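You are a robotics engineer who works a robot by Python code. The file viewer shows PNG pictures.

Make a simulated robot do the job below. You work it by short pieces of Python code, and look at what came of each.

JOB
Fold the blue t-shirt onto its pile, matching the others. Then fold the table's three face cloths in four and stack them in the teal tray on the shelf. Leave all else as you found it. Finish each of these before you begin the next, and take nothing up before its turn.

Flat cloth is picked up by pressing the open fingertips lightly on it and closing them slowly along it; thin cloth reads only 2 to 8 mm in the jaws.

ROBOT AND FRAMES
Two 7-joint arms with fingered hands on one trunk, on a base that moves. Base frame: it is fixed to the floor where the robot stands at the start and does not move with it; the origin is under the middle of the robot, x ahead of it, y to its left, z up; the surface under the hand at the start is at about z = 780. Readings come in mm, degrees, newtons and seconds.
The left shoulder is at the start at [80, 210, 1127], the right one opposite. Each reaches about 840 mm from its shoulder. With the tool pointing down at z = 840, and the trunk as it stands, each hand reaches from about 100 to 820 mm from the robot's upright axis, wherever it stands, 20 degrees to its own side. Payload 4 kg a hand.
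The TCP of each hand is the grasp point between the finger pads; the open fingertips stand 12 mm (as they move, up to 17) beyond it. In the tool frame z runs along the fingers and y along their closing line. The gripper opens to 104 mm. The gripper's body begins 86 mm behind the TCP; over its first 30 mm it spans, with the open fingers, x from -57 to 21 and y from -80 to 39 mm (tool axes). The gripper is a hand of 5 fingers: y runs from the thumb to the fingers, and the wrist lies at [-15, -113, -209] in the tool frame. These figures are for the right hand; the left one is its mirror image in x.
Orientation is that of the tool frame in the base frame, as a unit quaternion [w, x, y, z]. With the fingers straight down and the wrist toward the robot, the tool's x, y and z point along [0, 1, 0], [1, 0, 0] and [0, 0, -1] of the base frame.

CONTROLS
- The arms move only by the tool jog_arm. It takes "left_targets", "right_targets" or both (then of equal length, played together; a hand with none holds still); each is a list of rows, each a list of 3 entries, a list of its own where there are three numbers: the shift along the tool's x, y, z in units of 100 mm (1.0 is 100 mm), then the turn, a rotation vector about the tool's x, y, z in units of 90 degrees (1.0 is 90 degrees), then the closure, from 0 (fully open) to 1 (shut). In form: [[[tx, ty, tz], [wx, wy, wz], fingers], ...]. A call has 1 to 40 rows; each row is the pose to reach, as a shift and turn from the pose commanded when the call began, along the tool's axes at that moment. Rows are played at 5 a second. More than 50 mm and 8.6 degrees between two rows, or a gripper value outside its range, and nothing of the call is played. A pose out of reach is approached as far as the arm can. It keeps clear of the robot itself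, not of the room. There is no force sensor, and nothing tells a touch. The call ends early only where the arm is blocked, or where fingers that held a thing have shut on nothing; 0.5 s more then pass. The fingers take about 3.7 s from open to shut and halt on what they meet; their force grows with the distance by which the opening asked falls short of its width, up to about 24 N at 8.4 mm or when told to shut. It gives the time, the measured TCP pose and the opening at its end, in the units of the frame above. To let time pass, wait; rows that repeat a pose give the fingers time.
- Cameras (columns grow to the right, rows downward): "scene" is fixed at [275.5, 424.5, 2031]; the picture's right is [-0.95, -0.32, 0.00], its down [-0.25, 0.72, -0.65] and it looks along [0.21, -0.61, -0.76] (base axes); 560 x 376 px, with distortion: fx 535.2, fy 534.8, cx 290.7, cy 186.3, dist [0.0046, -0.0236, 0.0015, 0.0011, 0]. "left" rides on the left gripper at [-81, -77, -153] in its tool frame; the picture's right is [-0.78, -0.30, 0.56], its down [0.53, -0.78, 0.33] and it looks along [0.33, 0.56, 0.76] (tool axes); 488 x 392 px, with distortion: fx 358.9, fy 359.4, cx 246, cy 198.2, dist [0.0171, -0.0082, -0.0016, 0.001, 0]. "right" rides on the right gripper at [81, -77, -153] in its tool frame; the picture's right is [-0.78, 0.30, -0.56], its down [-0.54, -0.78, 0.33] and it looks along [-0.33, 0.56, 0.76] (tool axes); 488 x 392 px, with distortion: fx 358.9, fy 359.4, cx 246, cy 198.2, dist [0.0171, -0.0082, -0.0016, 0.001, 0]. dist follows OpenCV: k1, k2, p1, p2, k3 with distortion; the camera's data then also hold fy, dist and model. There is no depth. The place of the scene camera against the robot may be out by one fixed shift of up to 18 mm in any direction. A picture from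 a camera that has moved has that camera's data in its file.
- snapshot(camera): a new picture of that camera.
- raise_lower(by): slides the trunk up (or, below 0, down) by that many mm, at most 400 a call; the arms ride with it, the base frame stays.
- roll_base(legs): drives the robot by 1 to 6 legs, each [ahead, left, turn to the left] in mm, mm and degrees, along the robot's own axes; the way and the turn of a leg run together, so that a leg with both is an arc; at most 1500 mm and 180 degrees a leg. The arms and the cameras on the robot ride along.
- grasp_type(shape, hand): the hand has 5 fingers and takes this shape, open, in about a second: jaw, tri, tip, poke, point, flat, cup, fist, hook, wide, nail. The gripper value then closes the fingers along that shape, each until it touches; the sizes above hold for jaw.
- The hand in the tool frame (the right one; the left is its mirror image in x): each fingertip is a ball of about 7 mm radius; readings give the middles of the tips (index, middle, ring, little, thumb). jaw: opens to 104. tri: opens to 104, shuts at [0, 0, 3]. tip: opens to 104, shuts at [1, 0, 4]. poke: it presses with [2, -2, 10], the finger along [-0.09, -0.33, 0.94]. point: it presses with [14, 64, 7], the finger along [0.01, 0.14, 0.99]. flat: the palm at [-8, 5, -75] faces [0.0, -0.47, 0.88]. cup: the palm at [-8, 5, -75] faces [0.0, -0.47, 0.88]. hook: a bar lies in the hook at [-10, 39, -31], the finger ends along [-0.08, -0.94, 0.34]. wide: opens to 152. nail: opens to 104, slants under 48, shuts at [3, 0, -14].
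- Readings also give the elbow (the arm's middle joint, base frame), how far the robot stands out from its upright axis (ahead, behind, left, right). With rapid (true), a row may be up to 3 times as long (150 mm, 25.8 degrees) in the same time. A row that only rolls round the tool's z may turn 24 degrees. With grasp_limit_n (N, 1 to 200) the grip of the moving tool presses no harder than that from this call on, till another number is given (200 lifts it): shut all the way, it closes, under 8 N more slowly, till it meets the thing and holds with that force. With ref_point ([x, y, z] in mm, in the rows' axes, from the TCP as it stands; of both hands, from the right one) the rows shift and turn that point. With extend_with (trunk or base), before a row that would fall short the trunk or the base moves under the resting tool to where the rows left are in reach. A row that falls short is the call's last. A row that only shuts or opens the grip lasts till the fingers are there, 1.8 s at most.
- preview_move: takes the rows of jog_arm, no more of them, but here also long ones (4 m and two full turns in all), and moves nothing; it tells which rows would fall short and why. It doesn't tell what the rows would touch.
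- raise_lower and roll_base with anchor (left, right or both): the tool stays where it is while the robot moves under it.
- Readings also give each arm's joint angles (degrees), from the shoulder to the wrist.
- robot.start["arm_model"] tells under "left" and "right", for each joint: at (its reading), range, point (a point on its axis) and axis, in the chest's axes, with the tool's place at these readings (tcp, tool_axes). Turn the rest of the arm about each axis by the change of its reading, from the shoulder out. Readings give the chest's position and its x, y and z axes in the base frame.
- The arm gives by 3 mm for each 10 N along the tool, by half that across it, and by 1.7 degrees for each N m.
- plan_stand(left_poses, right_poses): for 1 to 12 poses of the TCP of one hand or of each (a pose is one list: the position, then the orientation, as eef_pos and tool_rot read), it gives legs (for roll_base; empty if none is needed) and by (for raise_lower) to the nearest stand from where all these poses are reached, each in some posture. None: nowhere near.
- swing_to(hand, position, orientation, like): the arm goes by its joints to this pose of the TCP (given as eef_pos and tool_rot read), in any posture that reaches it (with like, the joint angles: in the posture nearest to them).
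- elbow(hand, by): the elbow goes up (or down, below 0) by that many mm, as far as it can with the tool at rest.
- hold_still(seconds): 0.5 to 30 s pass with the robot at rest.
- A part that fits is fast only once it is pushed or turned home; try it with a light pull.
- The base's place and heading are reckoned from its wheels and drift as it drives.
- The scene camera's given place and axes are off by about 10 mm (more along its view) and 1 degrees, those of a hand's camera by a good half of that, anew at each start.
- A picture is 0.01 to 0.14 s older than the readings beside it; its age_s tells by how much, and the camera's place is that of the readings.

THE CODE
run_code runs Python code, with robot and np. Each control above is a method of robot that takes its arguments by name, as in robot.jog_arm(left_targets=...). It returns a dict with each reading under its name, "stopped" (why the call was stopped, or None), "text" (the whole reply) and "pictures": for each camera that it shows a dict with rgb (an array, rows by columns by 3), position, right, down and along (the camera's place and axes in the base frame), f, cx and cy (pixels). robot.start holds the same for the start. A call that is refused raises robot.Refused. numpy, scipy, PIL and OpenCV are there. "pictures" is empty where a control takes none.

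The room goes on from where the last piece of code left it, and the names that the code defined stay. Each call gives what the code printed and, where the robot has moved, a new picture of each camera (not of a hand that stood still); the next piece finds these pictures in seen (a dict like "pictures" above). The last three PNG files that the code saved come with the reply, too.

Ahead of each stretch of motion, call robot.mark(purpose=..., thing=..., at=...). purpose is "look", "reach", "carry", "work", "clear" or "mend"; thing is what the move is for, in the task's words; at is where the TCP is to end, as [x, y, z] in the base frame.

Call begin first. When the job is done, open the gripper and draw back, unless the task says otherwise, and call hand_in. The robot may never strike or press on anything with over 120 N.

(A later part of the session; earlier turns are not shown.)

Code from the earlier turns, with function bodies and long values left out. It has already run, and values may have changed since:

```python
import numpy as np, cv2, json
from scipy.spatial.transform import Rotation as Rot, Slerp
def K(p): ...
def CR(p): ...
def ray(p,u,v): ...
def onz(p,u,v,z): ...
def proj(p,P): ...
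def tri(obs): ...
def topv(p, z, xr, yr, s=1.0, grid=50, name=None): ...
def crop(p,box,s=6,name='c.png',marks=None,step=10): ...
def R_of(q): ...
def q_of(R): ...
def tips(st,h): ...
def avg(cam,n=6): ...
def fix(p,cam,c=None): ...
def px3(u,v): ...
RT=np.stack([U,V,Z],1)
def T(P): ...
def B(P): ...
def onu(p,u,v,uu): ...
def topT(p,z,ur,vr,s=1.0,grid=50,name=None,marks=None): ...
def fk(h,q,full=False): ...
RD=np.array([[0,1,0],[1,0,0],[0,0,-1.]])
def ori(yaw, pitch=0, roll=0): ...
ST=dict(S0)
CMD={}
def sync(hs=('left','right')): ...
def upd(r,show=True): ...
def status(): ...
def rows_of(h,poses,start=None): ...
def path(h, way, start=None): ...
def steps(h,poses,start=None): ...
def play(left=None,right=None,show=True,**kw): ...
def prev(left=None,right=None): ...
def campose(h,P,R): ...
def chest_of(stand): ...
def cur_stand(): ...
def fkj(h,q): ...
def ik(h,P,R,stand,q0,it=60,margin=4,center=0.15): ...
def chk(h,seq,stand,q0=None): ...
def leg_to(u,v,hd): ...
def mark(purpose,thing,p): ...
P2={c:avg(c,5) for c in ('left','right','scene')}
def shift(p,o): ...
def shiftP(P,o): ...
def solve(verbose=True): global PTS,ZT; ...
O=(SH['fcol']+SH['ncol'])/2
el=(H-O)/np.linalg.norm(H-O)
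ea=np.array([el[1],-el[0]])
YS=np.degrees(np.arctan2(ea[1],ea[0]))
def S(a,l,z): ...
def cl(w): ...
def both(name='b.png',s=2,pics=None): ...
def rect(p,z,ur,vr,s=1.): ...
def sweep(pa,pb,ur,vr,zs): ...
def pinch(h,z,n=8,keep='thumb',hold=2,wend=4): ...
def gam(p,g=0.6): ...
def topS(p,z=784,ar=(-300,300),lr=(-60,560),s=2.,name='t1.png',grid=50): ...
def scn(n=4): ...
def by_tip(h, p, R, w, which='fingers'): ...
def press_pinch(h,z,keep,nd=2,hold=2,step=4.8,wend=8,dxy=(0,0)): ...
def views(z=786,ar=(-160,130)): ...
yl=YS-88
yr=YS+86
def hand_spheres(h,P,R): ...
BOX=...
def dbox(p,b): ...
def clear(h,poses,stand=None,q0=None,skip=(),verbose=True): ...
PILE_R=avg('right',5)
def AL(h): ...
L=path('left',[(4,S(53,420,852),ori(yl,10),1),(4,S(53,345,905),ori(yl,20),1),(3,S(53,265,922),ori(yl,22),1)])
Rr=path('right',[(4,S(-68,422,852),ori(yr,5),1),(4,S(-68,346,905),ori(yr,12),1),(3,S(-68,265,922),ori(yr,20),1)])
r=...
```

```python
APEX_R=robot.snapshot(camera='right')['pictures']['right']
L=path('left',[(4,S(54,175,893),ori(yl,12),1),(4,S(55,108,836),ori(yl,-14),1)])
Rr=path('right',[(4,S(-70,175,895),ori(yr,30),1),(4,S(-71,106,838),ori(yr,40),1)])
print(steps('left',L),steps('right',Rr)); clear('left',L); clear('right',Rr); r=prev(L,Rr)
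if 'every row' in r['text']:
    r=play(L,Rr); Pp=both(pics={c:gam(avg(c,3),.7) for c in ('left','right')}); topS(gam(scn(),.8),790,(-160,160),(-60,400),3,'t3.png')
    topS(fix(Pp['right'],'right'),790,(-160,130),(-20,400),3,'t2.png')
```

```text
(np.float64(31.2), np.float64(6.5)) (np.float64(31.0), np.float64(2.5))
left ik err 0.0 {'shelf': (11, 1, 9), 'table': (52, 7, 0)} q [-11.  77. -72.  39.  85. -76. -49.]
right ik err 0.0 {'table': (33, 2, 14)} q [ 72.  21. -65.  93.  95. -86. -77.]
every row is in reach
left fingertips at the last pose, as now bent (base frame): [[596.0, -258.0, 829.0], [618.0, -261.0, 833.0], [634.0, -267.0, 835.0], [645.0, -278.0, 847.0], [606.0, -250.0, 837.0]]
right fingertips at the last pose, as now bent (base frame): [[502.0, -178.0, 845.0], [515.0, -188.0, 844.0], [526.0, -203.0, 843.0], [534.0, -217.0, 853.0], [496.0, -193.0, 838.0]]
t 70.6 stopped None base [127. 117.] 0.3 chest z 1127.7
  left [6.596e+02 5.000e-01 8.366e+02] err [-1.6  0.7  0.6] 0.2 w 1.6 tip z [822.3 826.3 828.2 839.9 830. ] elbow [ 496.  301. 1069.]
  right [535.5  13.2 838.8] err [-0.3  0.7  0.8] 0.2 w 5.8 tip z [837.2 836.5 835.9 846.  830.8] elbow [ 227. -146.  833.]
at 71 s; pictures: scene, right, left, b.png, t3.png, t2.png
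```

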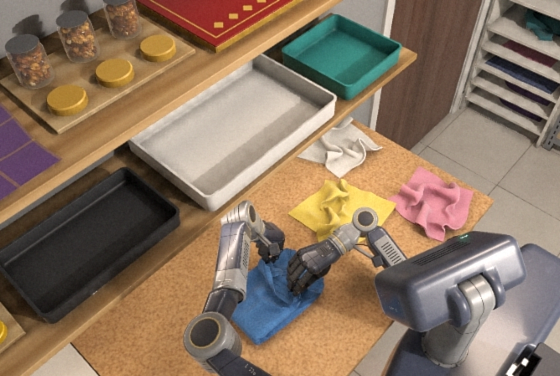

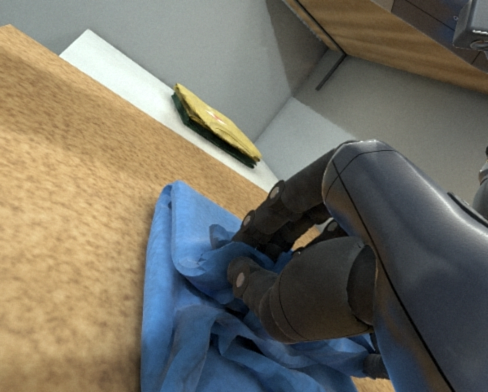

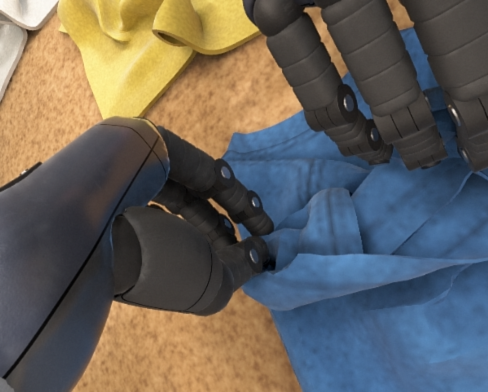

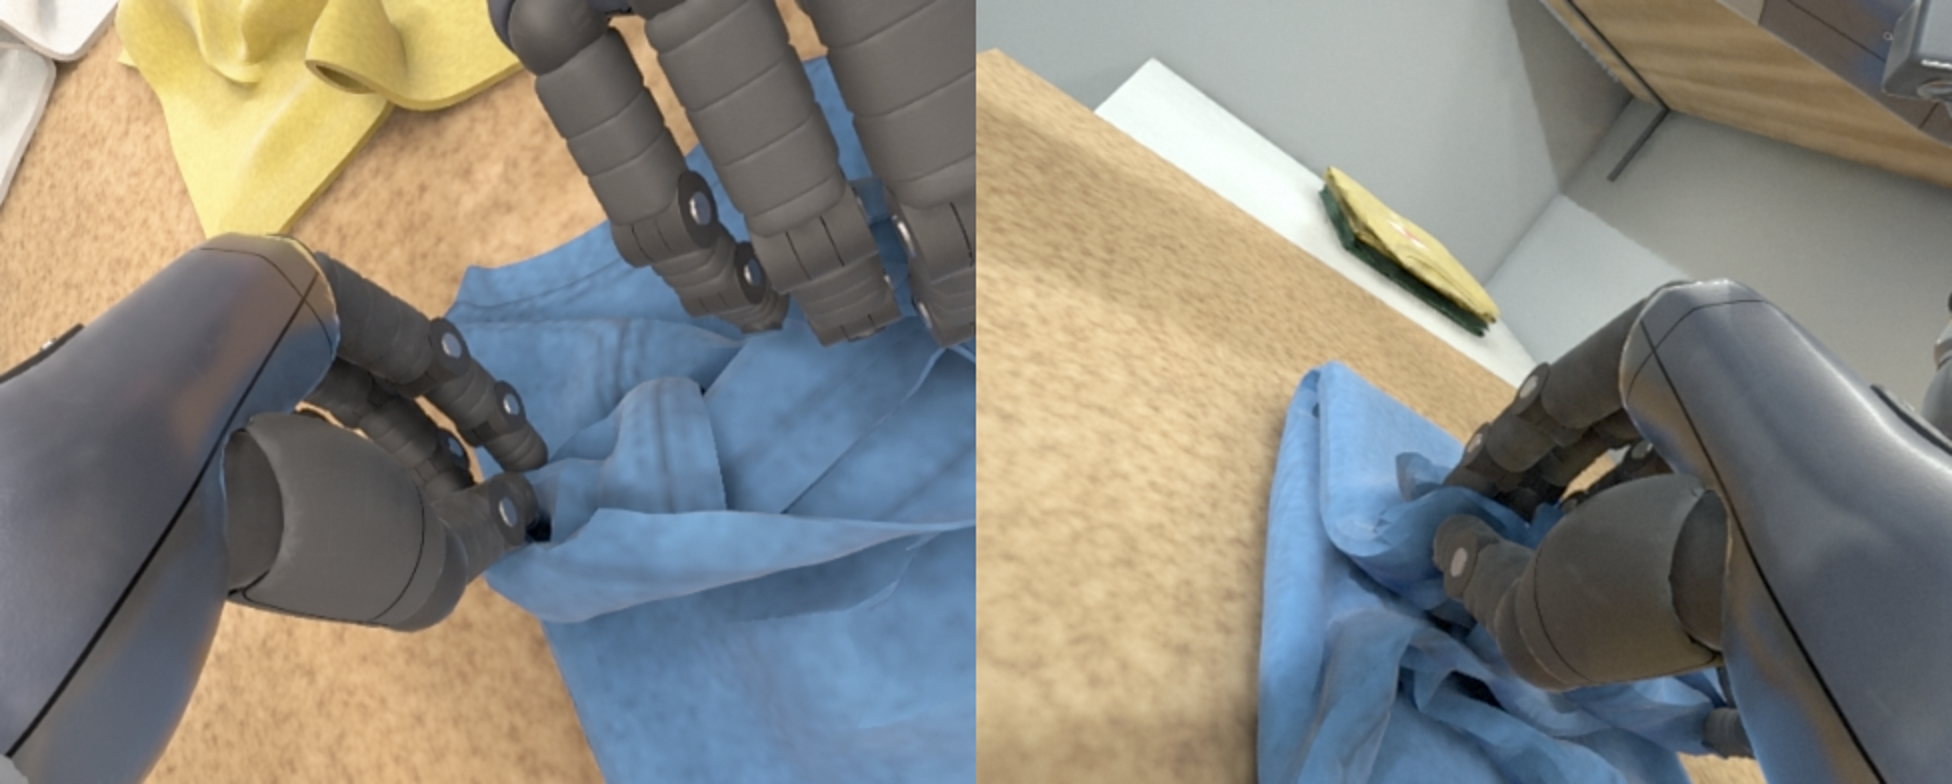

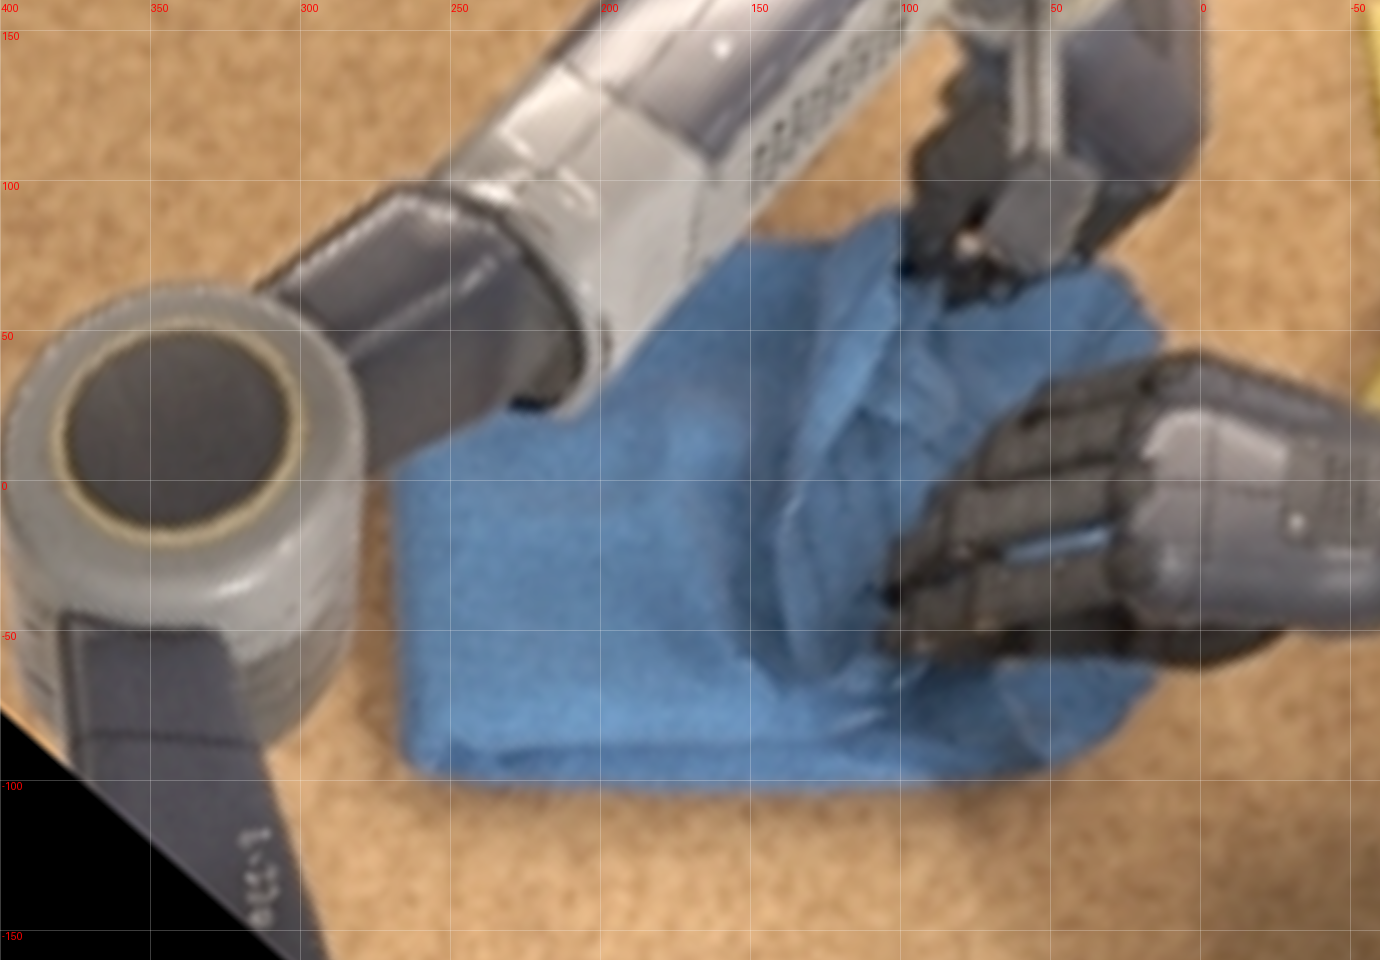

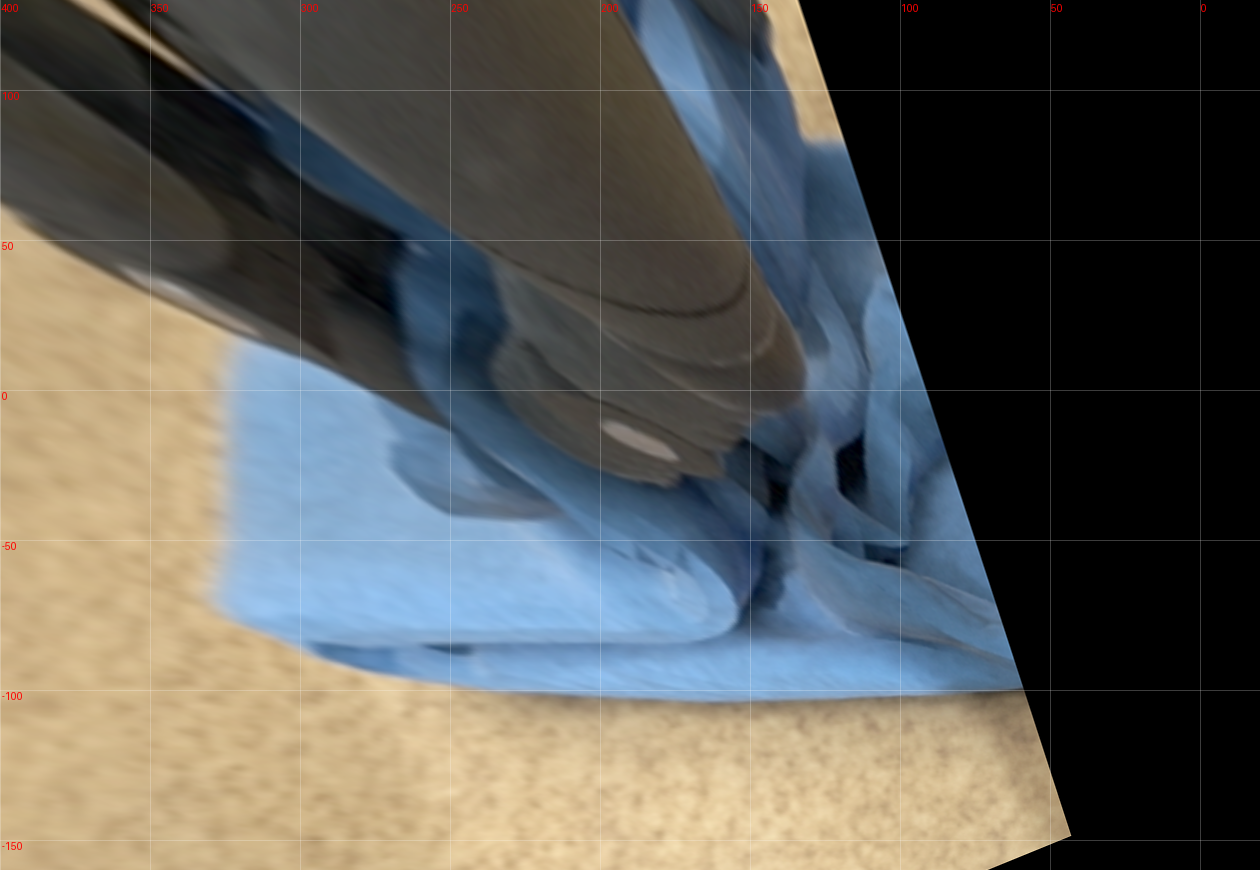

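```python
L=path('left',[(4,S(56,80,830),ori(yl,-18),1)])
Rr=path('right',[(4,S(-72,78,832),ori(yr,42),1)])
clear('left',L); clear('right',Rr); r=prev(L,Rr)
if 'every row' in r['text']:
    r=play(L,Rr); Pp=both(pics={c:gam(avg(c,3),.7) for c in ('left','right')}); topS(gam(scn(),.8),790,(-160,160),(-60,400),3,'t3.png')
```

```text
left ik err 0.0 {'shelf': (24, 0, 9), 'table': (42, 3, 0)} q [-20.  79. -74.  28.  85. -76. -50.]
right ik err 0.1 {'table': (35, 0, 11)} q [ 74.  21. -62.  90.  97. -91. -81.]
every row is in reach
left fingertips at the last pose, as now bent (base frame): [[584.0, -281.0, 822.0], [605.0, -286.0, 827.0], [621.0, -292.0, 829.0], [632.0, -303.0, 841.0], [594.0, -275.0, 831.0]]
right fingertips at the last pose, as now bent (base frame): [[486.0, -201.0, 838.0], [501.0, -212.0, 837.0], [510.0, -228.0, 835.0], [518.0, -242.0, 846.0], [481.0, -216.0, 831.0]]
t 76.1 stopped None base [127. 117.] 0.3 chest z 1127.7
  left [657.3 -27.  830.6] err [-1.6  1.1  0.6] 0.3 w 1.6 tip z [815.5 820.  822.1 833.5 824.2] elbow [ 490.  255. 1076.]
  right [530.6 -14.6 832.3] err [-1.   0.6  0.3] 0.3 w 4.3 tip z [830.8 828.8 827.7 838.1 824.9] elbow [ 225. -147.  833.]
at 76 s; pictures: scene, right, left, b.png, t3.png
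```

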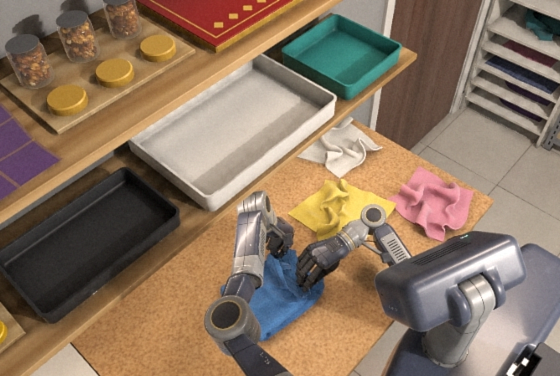

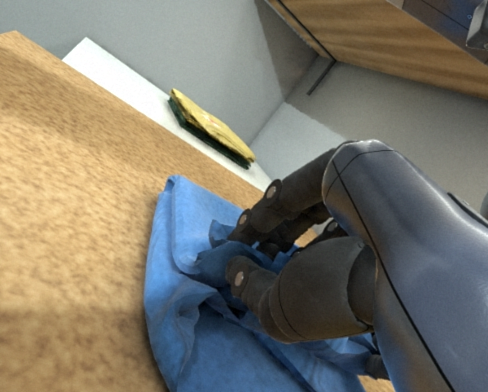

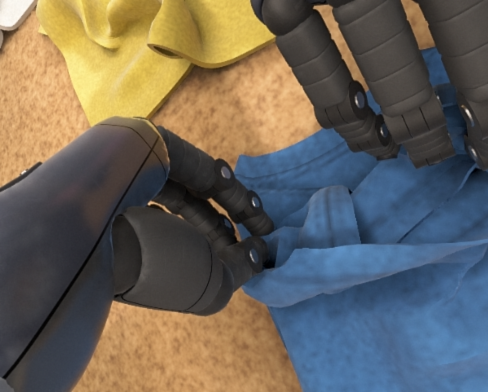

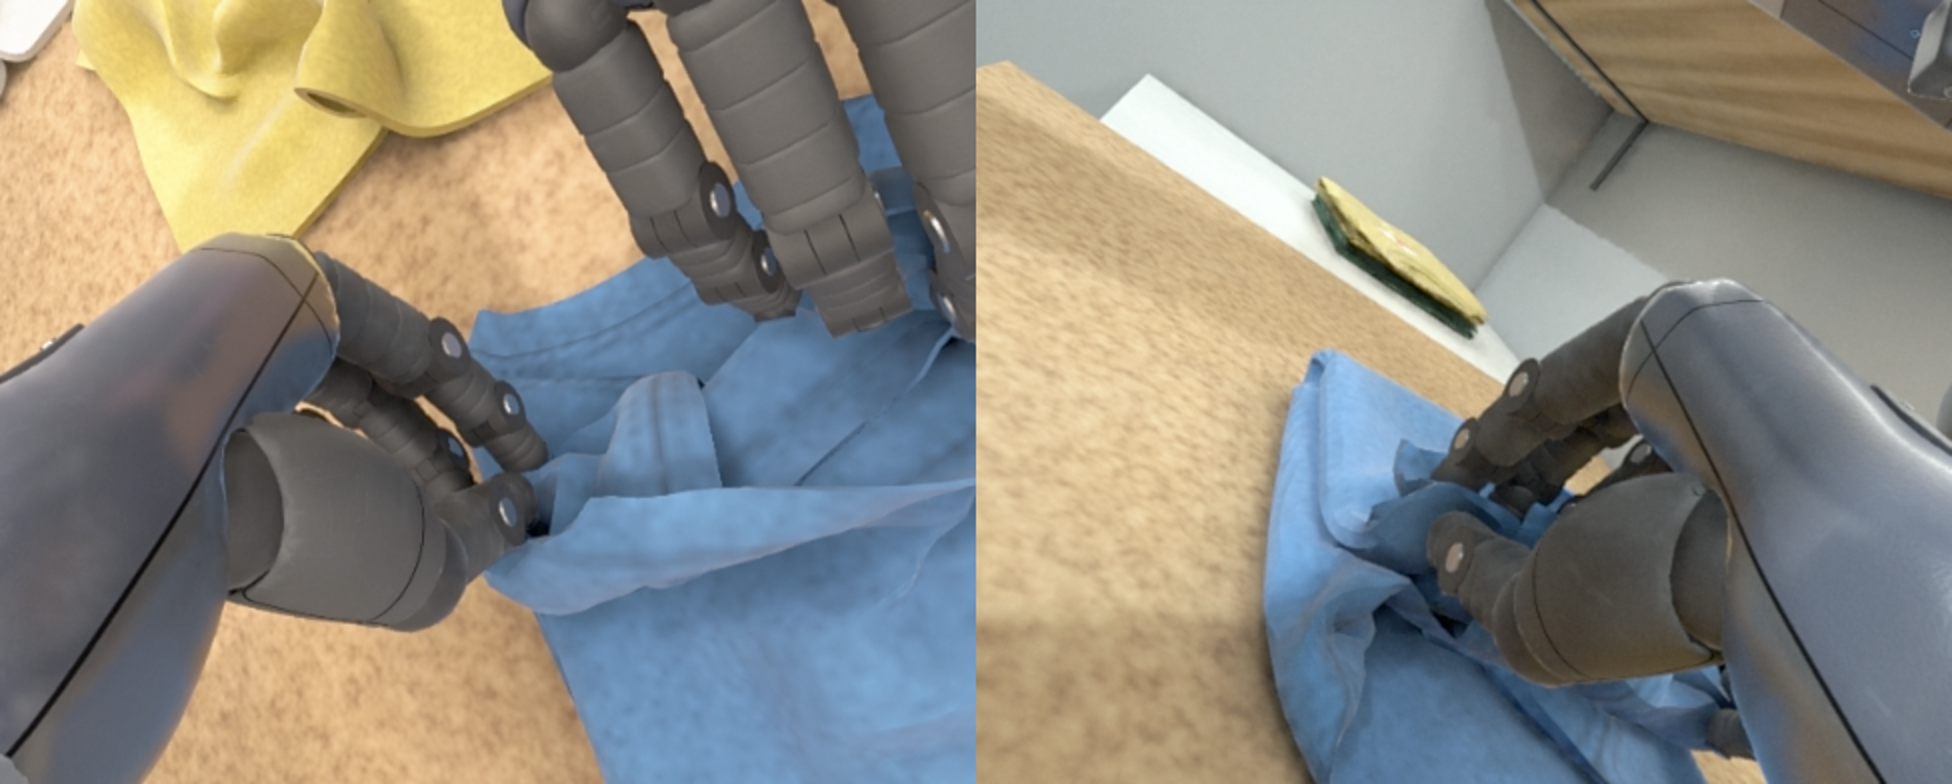

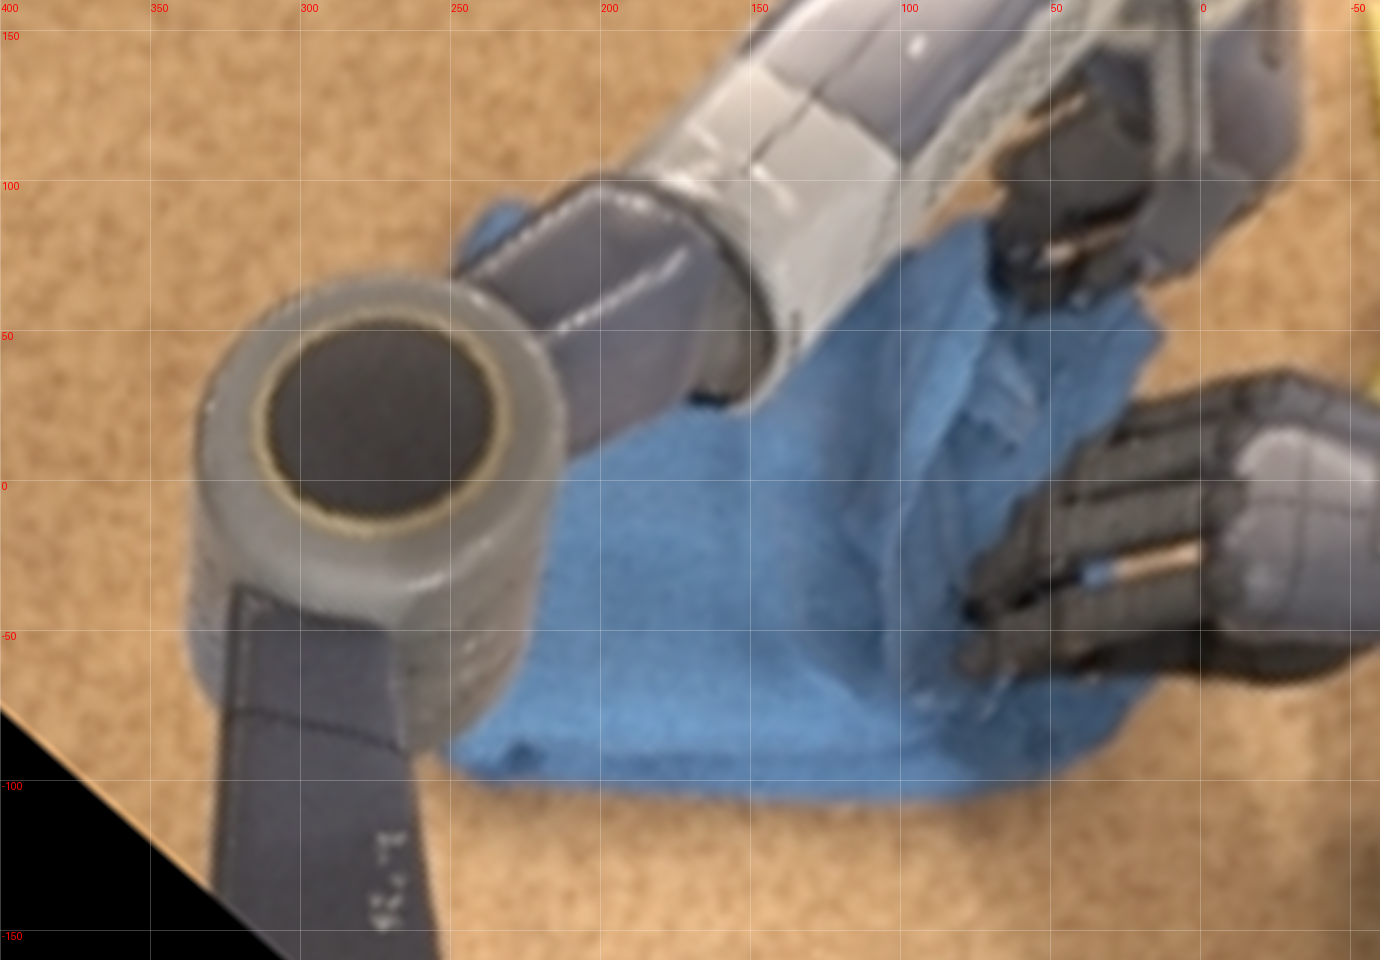

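```python
L=path('left',[(2,S(56,80,825),ori(yl,-15),1),(5,S(54,66,825),ori(yl,-8),cl(28)),(5,S(50,10,818),ori(yl,-2),cl(34)),(4,S(50,10,862),ori(yl,8),cl(50))])
Rr=path('right',[(2,S(-72,78,828),ori(yr,36),1),(5,S(-70,64,825),ori(yr,10),cl(28)),(5,S(-68,8,818),ori(yr,0),cl(34)),(4,S(-72,0,866),ori(yr,0),cl(50))])
clear('left',L); clear('right',Rr); r=prev(L,Rr)
if 'every row' in r['text']:
    r=play(L,Rr); Pp=both(pics={c:gam(avg(c,3),.7) for c in ('left','right')}); topS(gam(scn(),.8),790,(-160,160),(-60,400),3,'t3.png')
```

```text
left ik err 0.0 {'shelf': (30, 0, 9), 'table': (40, 1, 0)} q [-16.  70. -52.  39.  84. -67. -55.]
right ik err 0.1 {'table': (37, 0, 11)} q [ 73.  67. -83. 105.  97. -78. -51.]
every row is in reach
left fingertips at the last pose, as now bent (base frame): [[543.0, -342.0, 859.0], [565.0, -345.0, 861.0], [581.0, -351.0, 862.0], [595.0, -357.0, 875.0], [555.0, -334.0, 863.0]]
right fingertips at the last pose, as now bent (base frame): [[448.0, -269.0, 862.0], [462.0, -280.0, 862.0], [472.0, -295.0, 866.0], [485.0, -302.0, 879.0], [443.0, -284.0, 867.0]]
t 79.7 stopped None base [127. 118.] 0.3 chest z 1127.8
  left [643.4 -96.1 862.9] err [-1.3  0.9  0.9] 0.2 w 48.1 tip z [856.5 855.7 859.6 872.6 848.9] elbow [ 487.  285. 1042.]
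  right [521.8 -91.9 866.2] err [-0.6  0.7  0.2] 0.2 w 47.9 tip z [855.6 855.5 859.3 871.8 855.6] elbow [ 281. -272.  898.]
at 80 s; pictures: scene, right, left, b.png, t3.png
```

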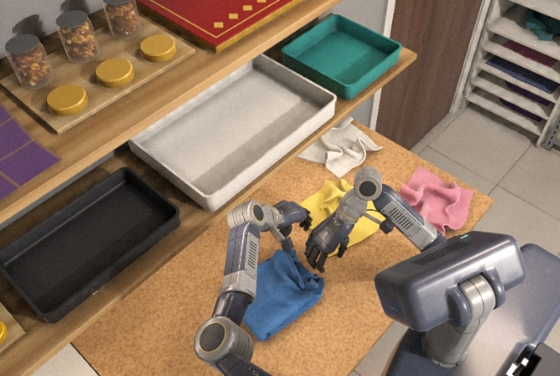

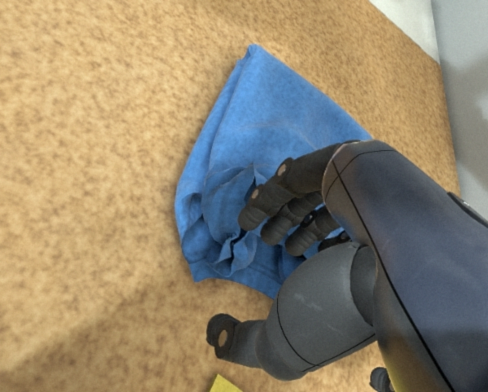

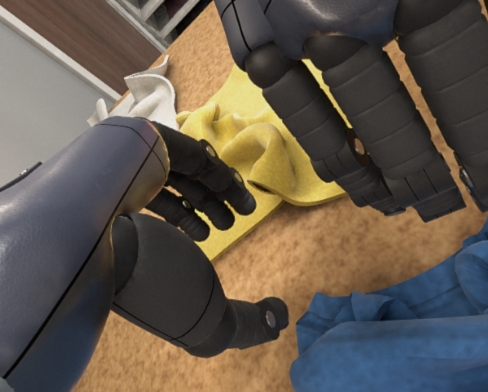

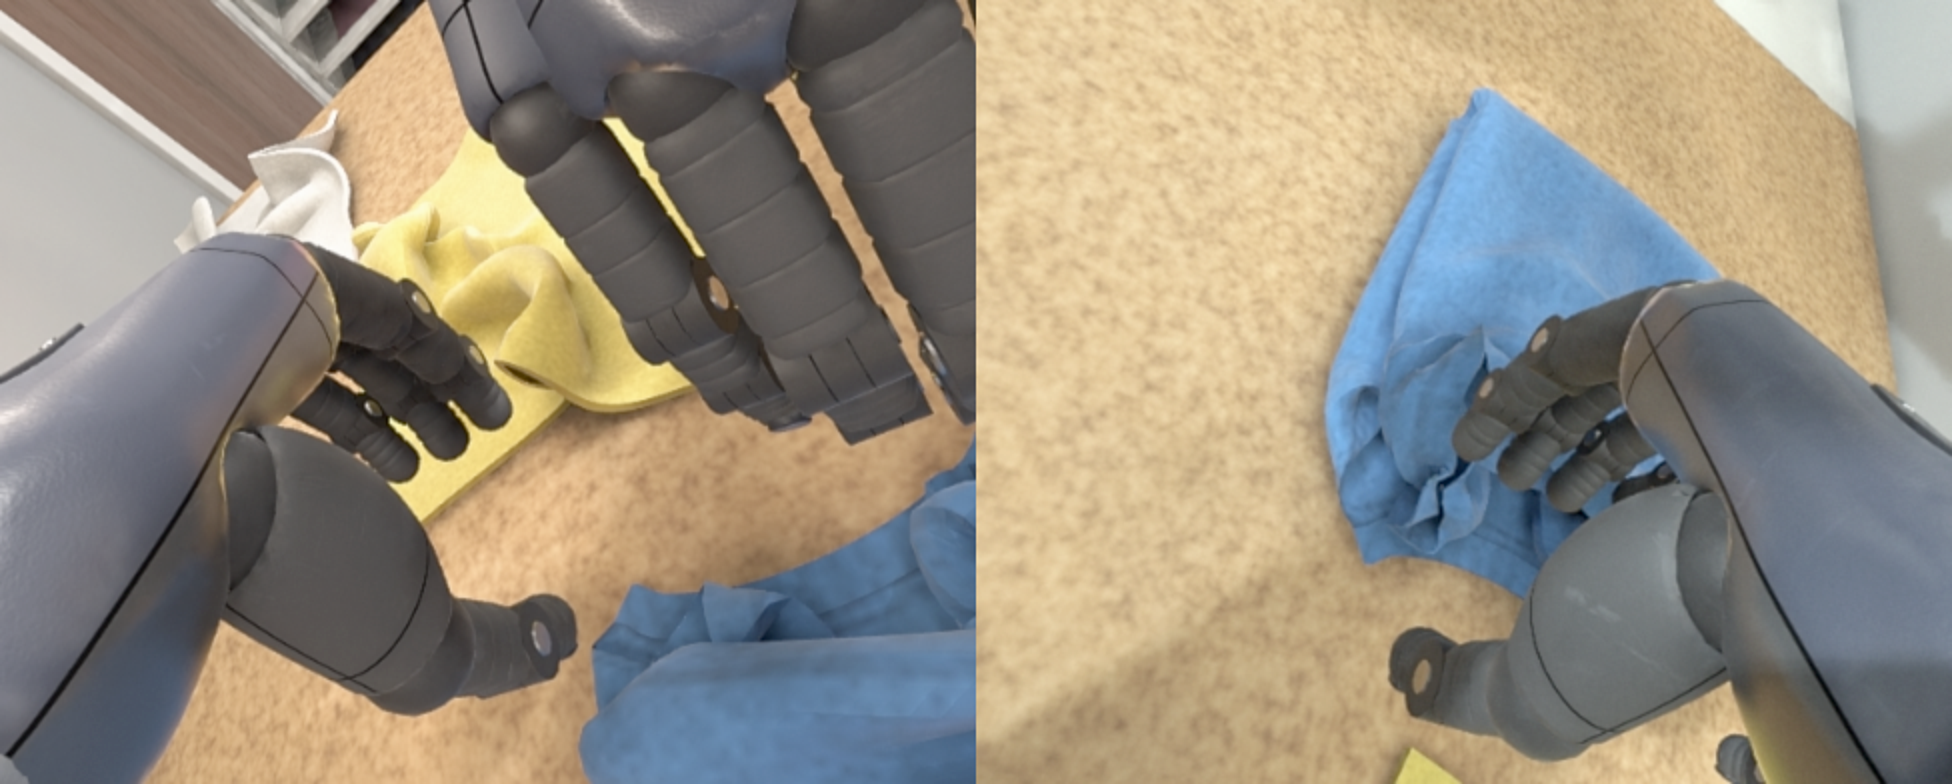

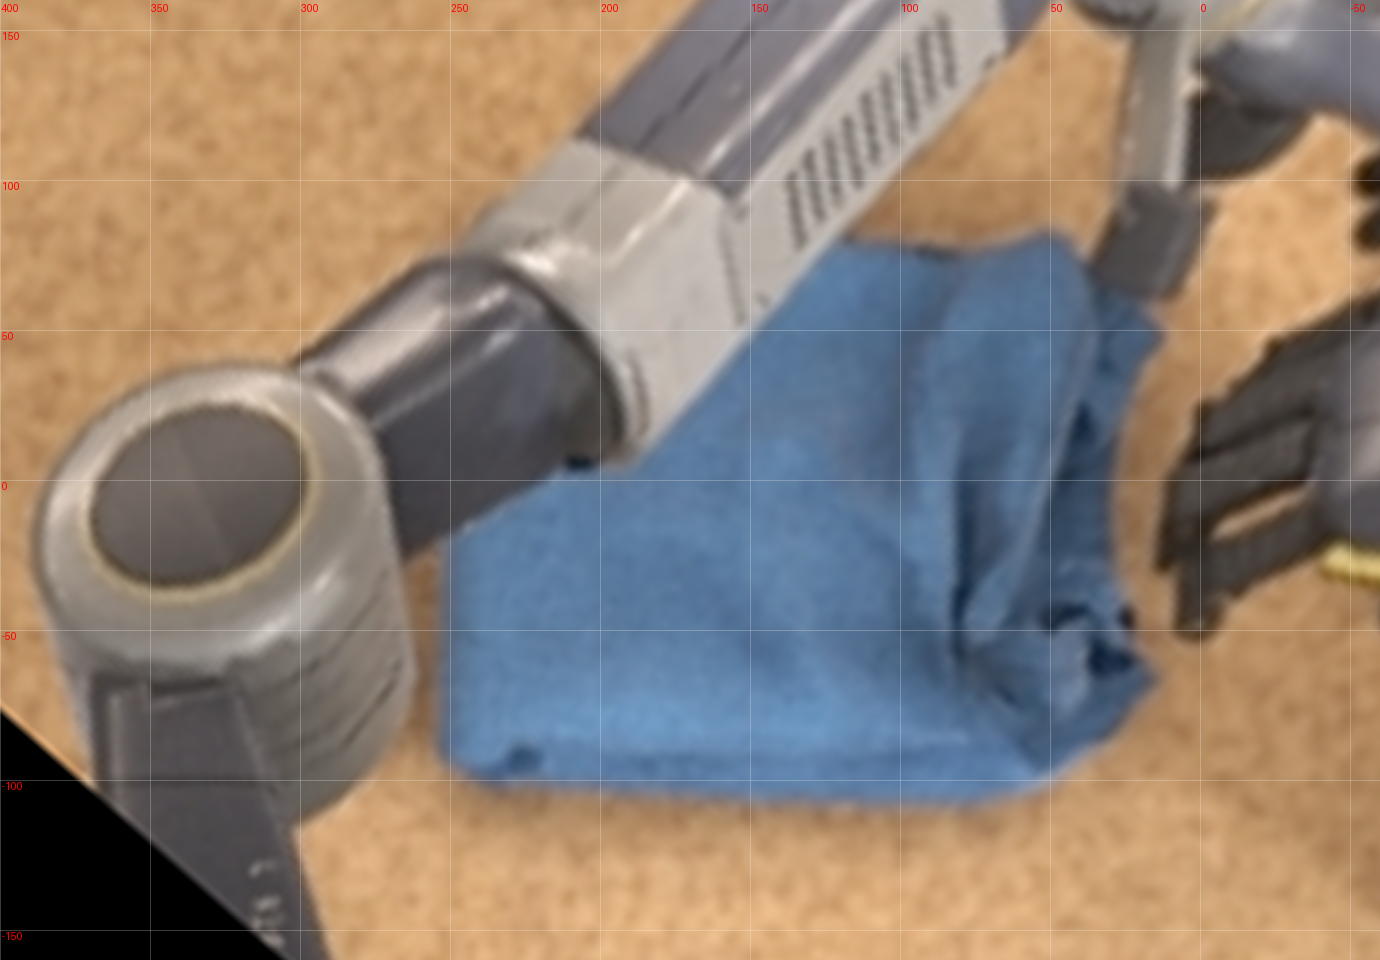

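```python
ca=campose('right',B([401.9,85.9,832.7]),ori(YS+71,0)); cb=campose('right',B([373.6,90.1,798.4]),ori(YS+57,1))
print('leg foot',T(onz(ca,47,193,0)).round(),T(onz(ca,38,191,0)).round(),T(onz(cb,28,198,0)).round(),T(onz(cb,9,197,0)).round())
X,res=tri([(ca,48,258),(cb,48,265)]); print('base corner',T(X).round(),res)
for z in (150,250,350): print(z,'base',[T(onz(ca,*a,z)).round().tolist() for a in [(0,203),(48,258),(38,392)]],[T(onz(cb,*a,z)).round().tolist() for a in [(0,232),(48,265),(65,380)]])
print('bin foot',[T(onz(ca,*a,0)).round().tolist() for a in [(0,118),(25,122),(52,112),(22,138),(0,135)]])
for z in (400,500,600): print('bin rim',z,[T(onz(ca,*a,z)).round().tolist() for a in [(0,30),(40,42),(80,25),(88,0)]])
crop(PILE_R,(280,0,488,170),6,'c1.png'); crop(APEX_R,(190,20,330,180),7,'c2.png'); crop(P2['left'],(190,100,400,290),6,'c3.png')
```

```text
leg foot [370. 432.   0.] [349. 434.   0.] [388. 424.   0.] [350. 430.   0.]
base corner [362. 201. 299.] [0.1 0.1]
150 base [[278.0, 339.0, 150.0], [376.0, 232.0, 150.0], [389.0, -17.0, 150.0]] [[314.0, 306.0, 150.0], [385.0, 227.0, 150.0], [384.0, 10.0, 150.0]]
250 base [[280.0, 305.0, 250.0], [367.0, 211.0, 250.0], [377.0, -8.0, 250.0]] [[307.0, 278.0, 250.0], [369.0, 209.0, 250.0], [369.0, 19.0, 250.0]]
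350 base [[282.0, 271.0, 350.0], [357.0, 190.0, 350.0], [366.0, 0.0, 350.0]] [[301.0, 250.0, 350.0], [354.0, 191.0, 350.0], [353.0, 28.0, 350.0]]
bin foot [[242.0, 618.0, 0.0], [297.0, 623.0, 0.0], [355.0, 674.0, 0.0], [296.0, 574.0, 0.0], [249.0, 570.0, 0.0]]
bin rim 400 [[240.0, 553.0, 400.0], [298.0, 556.0, 400.0], [356.0, 626.0, 400.0], [365.0, 696.0, 400.0]]
bin rim 500 [[249.0, 468.0, 500.0], [297.0, 471.0, 500.0], [346.0, 529.0, 500.0], [353.0, 587.0, 500.0]]
bin rim 600 [[259.0, 384.0, 600.0], [297.0, 386.0, 600.0], [335.0, 432.0, 600.0], [341.0, 478.0, 600.0]]
at 80 s; pictures: c1.png, c2.png, c3.png
```

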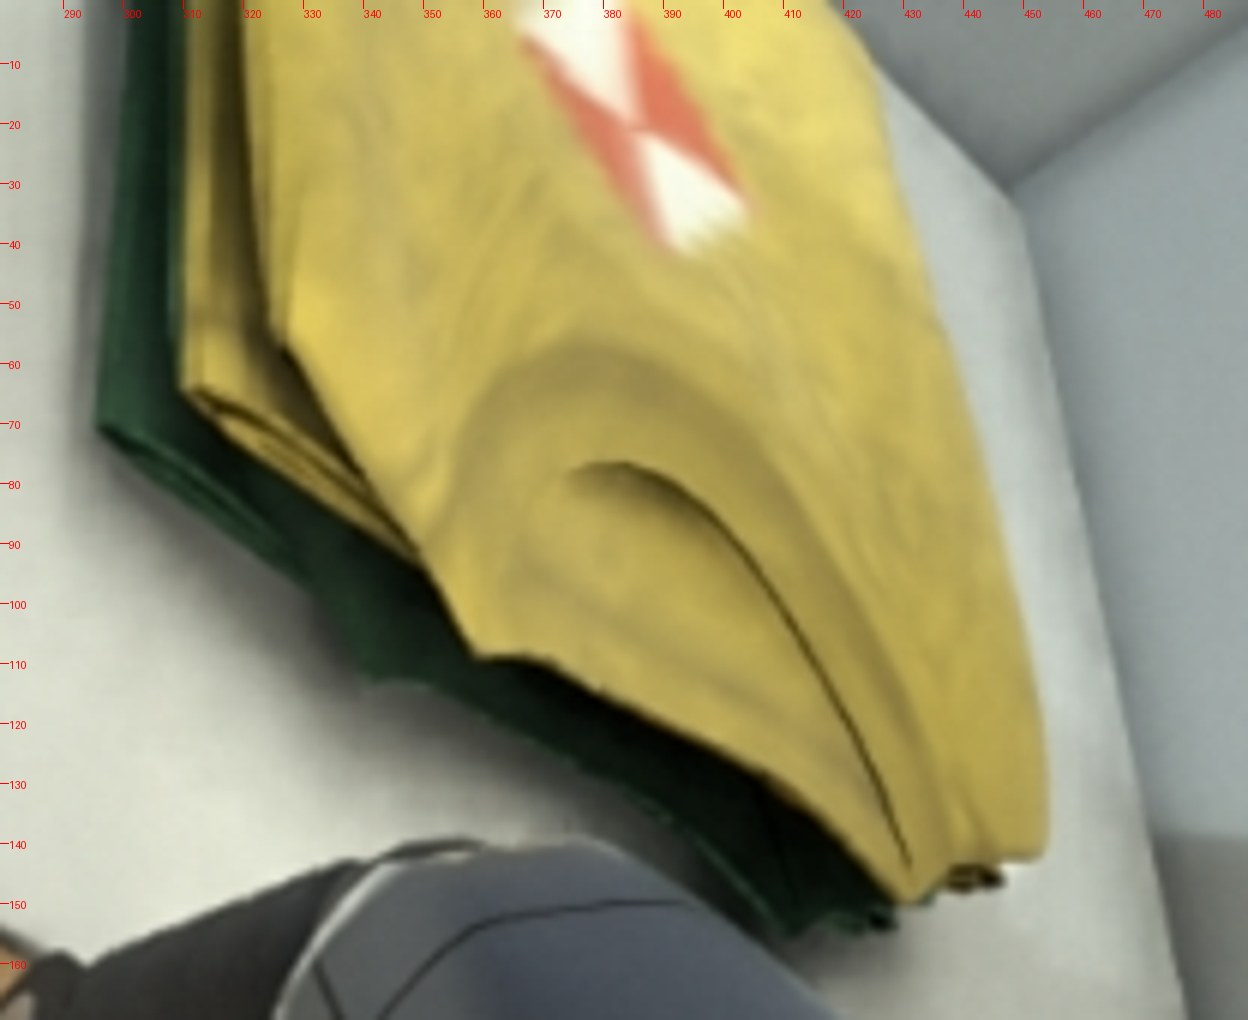

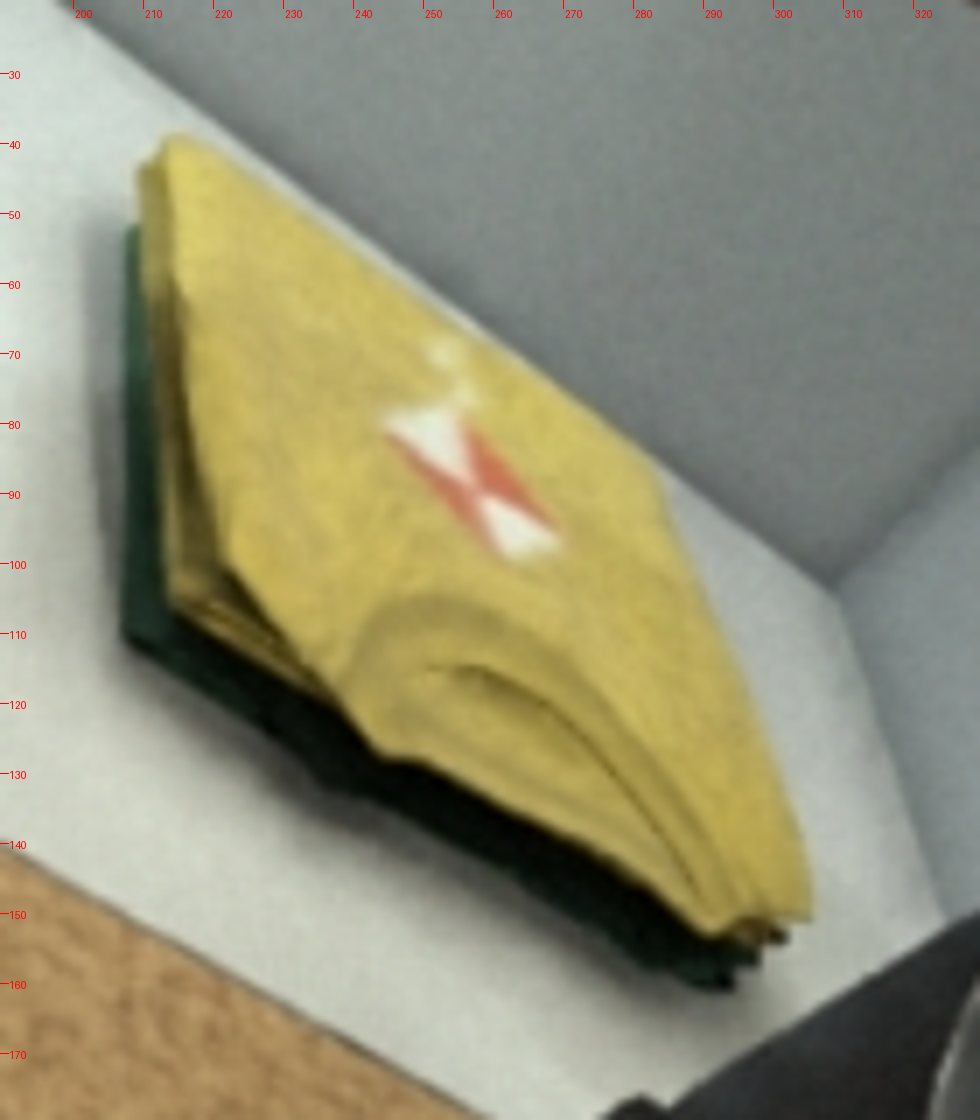

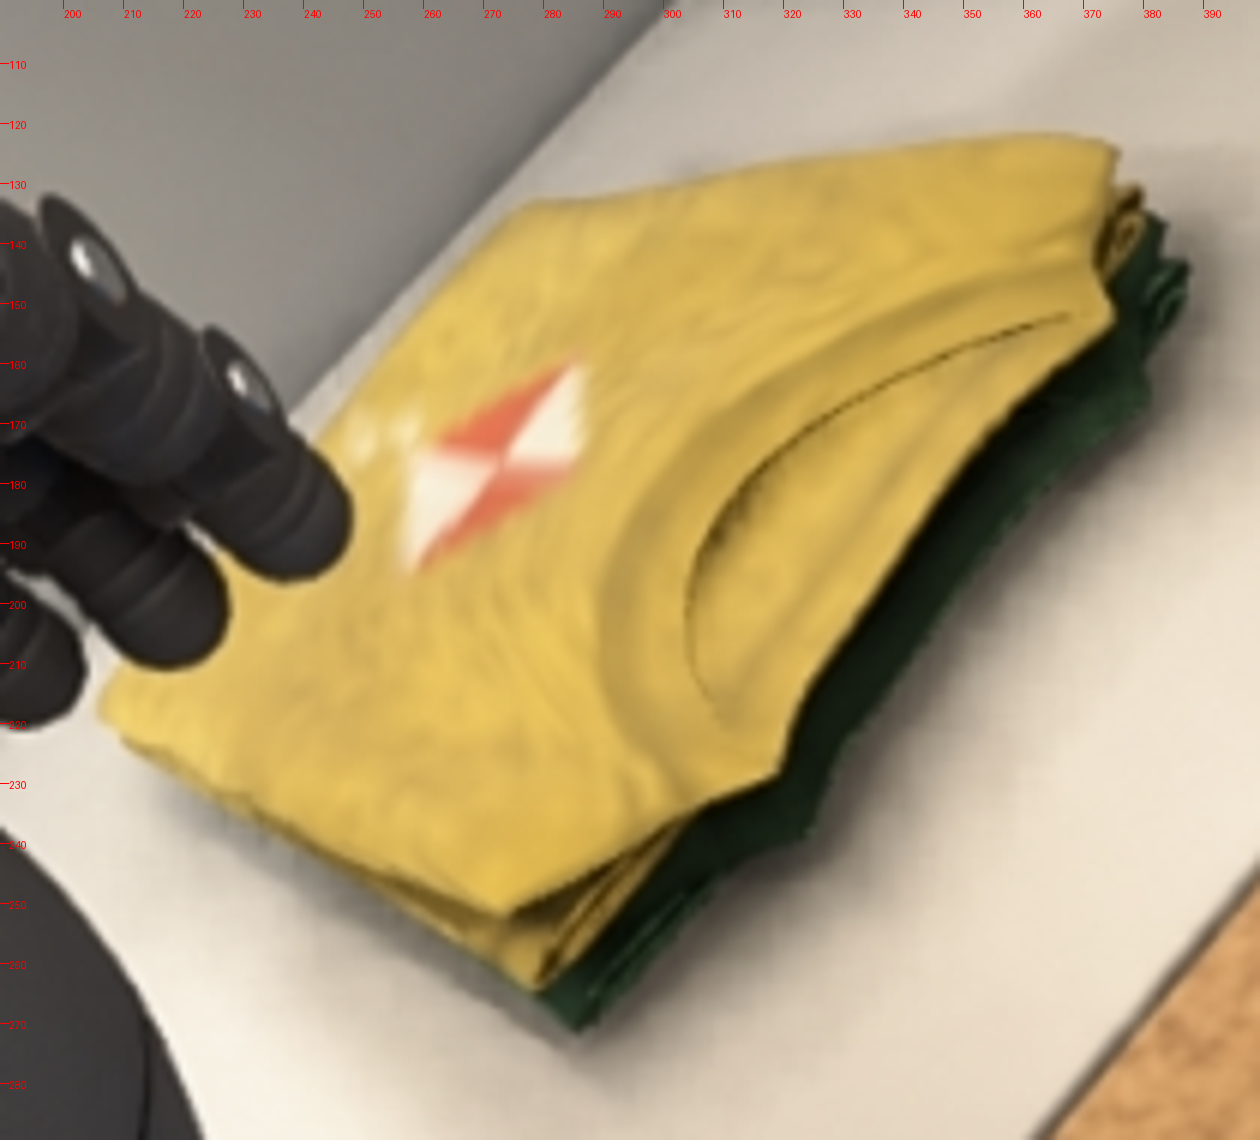

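```python
pr=fix(PILE_R,'right'); pa=fix(APEX_R,'right'); l2=fix(P2['left'],'left')
F={'logo':[(pr,385.3,20.3),(pa,257.3,89.5),(l2,273.5,176)],
   'col_near':[(pr,358.7,109),(pa,244,127.5),(l2,319.5,228.5)],
   'col_far':[(pr,430,150.5),(pa,291,153.3),(l2,375.3,152.5)],
   'sh_near':[(pr,325,56),(pa,221.5,99.5),(l2,273.5,252)],
   'sh_far':[(pr,453,142.5),(pa,305.5,151),(l2,376,124)],
   'hem_near':[(pr,309.5,64),(pa,213.7,106),(l2,279,264.5)],
   'green_near':[(pr,295.5,71),(pa,207,110.5),(l2,286,271.5)],
   'fold_near':[(pa,213.5,39),(l2,206,217.5)],
   'fold_far':[(pa,283,87),(l2,276,133)],
   'corner':[(pr,448.5,32),(pa,308.5,103.5),(l2,*px3(925,282))]}
PILE={}
for k,o in F.items():
    X,res=tri(o); PILE[k]=T(X); print(k,T(X).round(),res)
```

```text
logo [710. 692. 813.] [0.7 0.9 0.3]
col_near [670. 537. 809.] [1.  1.4 0.7]
col_far [776. 552. 808.] [1.  1.1 0.5]
sh_near [622. 559. 816.] [1.7 1.1 0.9]
sh_far [813. 580. 814.] [1.  1.  0.2]
hem_near [617. 556. 803.] [0.8 1.5 1.1]
green_near [616. 564. 785.] [0.9 0.8 0.4]
fold_near [604. 755. 820.] [0.3 0.3]
fold_far [777. 759. 828.] [1.4 1.4]
corner [935. 909. 783.] [1.1 2.9 3. ]
at 80 s; pictures: none, as the robot has not moved
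```

```python
def ori2(head,toe,pitch,roll=0):
    # pitch about the held edge; the hand is toed in relative to it
    return RT@Rot.from_euler('z',head,degrees=True).as_matrix()@Rot.from_euler('y',-pitch,degrees=True).as_matrix()@Rot.from_euler('x',roll,degrees=True).as_matrix()@Rot.from_euler('z',toe,degrees=True).as_matrix()@RD
def gap(L,Rr):
    n=max(len(L),len(Rr)); best=(1e9,)
    for i in range(n):
        a=hand_spheres('left',*L[min(i,len(L)-1)][:2]); b=hand_spheres('right',*Rr[min(i,len(Rr)-1)][:2])
        best=min(best,min((round(float(np.linalg.norm(p-q)-r1-r2)),i,j,k) for j,(p,r1) in enumerate(a) for k,(q,r2) in enumerate(b)))
    return best
TL,TR_=-20,24
L=path('left',[(7,S(58,160,868),ori(YS-48,4),cl(52)),(6,S(66,222,842),ori2(YS,TL,-8,-3),cl(52))])
Rr=path('right',[(7,S(-10,30,872),ori(YS+52,0),cl(52)),(6,S(62,68,850),ori2(YS,TR_,-8,3),cl(52))])
print(steps('left',L),steps('right',Rr),gap(L,Rr)); clear('left',L); clear('right',Rr); r=prev(L,Rr)
```

```text
(np.float64(28.8), np.float64(5.7)) (np.float64(18.8), np.float64(4.9)) (19, 3, 4, 3)
left ik err 0.0 {'shelf': (26, 7, 9)} q [ 18.  67. -74.  76.  54. -69.  29.]
right ik err 0.1 {'shelf': (38, 12, 9)} q [ 47.  66. -79.  92.  58. -71.  26.]
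every row is in reach
left fingertips at the last pose, as now bent (base frame): [[691.0, -186.0, 836.0], [704.0, -175.0, 834.0], [717.0, -164.0, 835.0], [731.0, -156.0, 846.0], [654.0, -134.0, 843.0]]
right fingertips at the last pose, as now bent (base frame): [[629.0, -287.0, 844.0], [627.0, -304.0, 842.0], [626.0, -321.0, 845.0], [627.0, -337.0, 855.0], [565.0, -287.0, 851.0]]
at 80 s; pictures: scene
```

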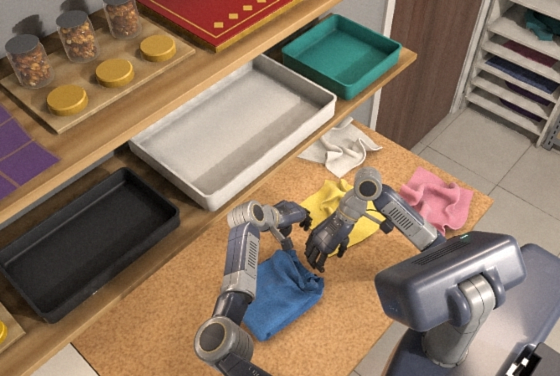

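```python
mark('reach','blue t-shirt, far edge of the folded packet',S(62,68,796))
r=play(L,Rr); Pq={c:avg(c,4) for c in ('left','right','scene')}
both(pics={c:gam(Pq[c],.7) for c in ('left','right')})
topS(gam(fix(Pq['left'],'left'),.7),795,(-120,140),(-20,300),3.5,'t1.png'); topS(gam(fix(Pq['scene'],'scene'),.8),795,(-160,160),(-60,400),3,'t3.png')
```

```text
t 82.7 stopped None base [127. 117.] 0.3 chest z 1127.6
  left [684.  113.6 842.8] err [-1.5  1.9  0.8] 0.4 w 50.5 tip z [828.5 826.5 828.6 839.4 836.8] elbow [ 467.  446. 1050.]
  right [662.9 -39.8 851.3] err [-0.6  1.   1.3] 0.4 w 51.0 tip z [837.2 836.6 838.7 848.6 845.5] elbow [ 365. -243.  922.]
at 83 s; pictures: scene, right, left, b.png, t1.png, t3.png
```

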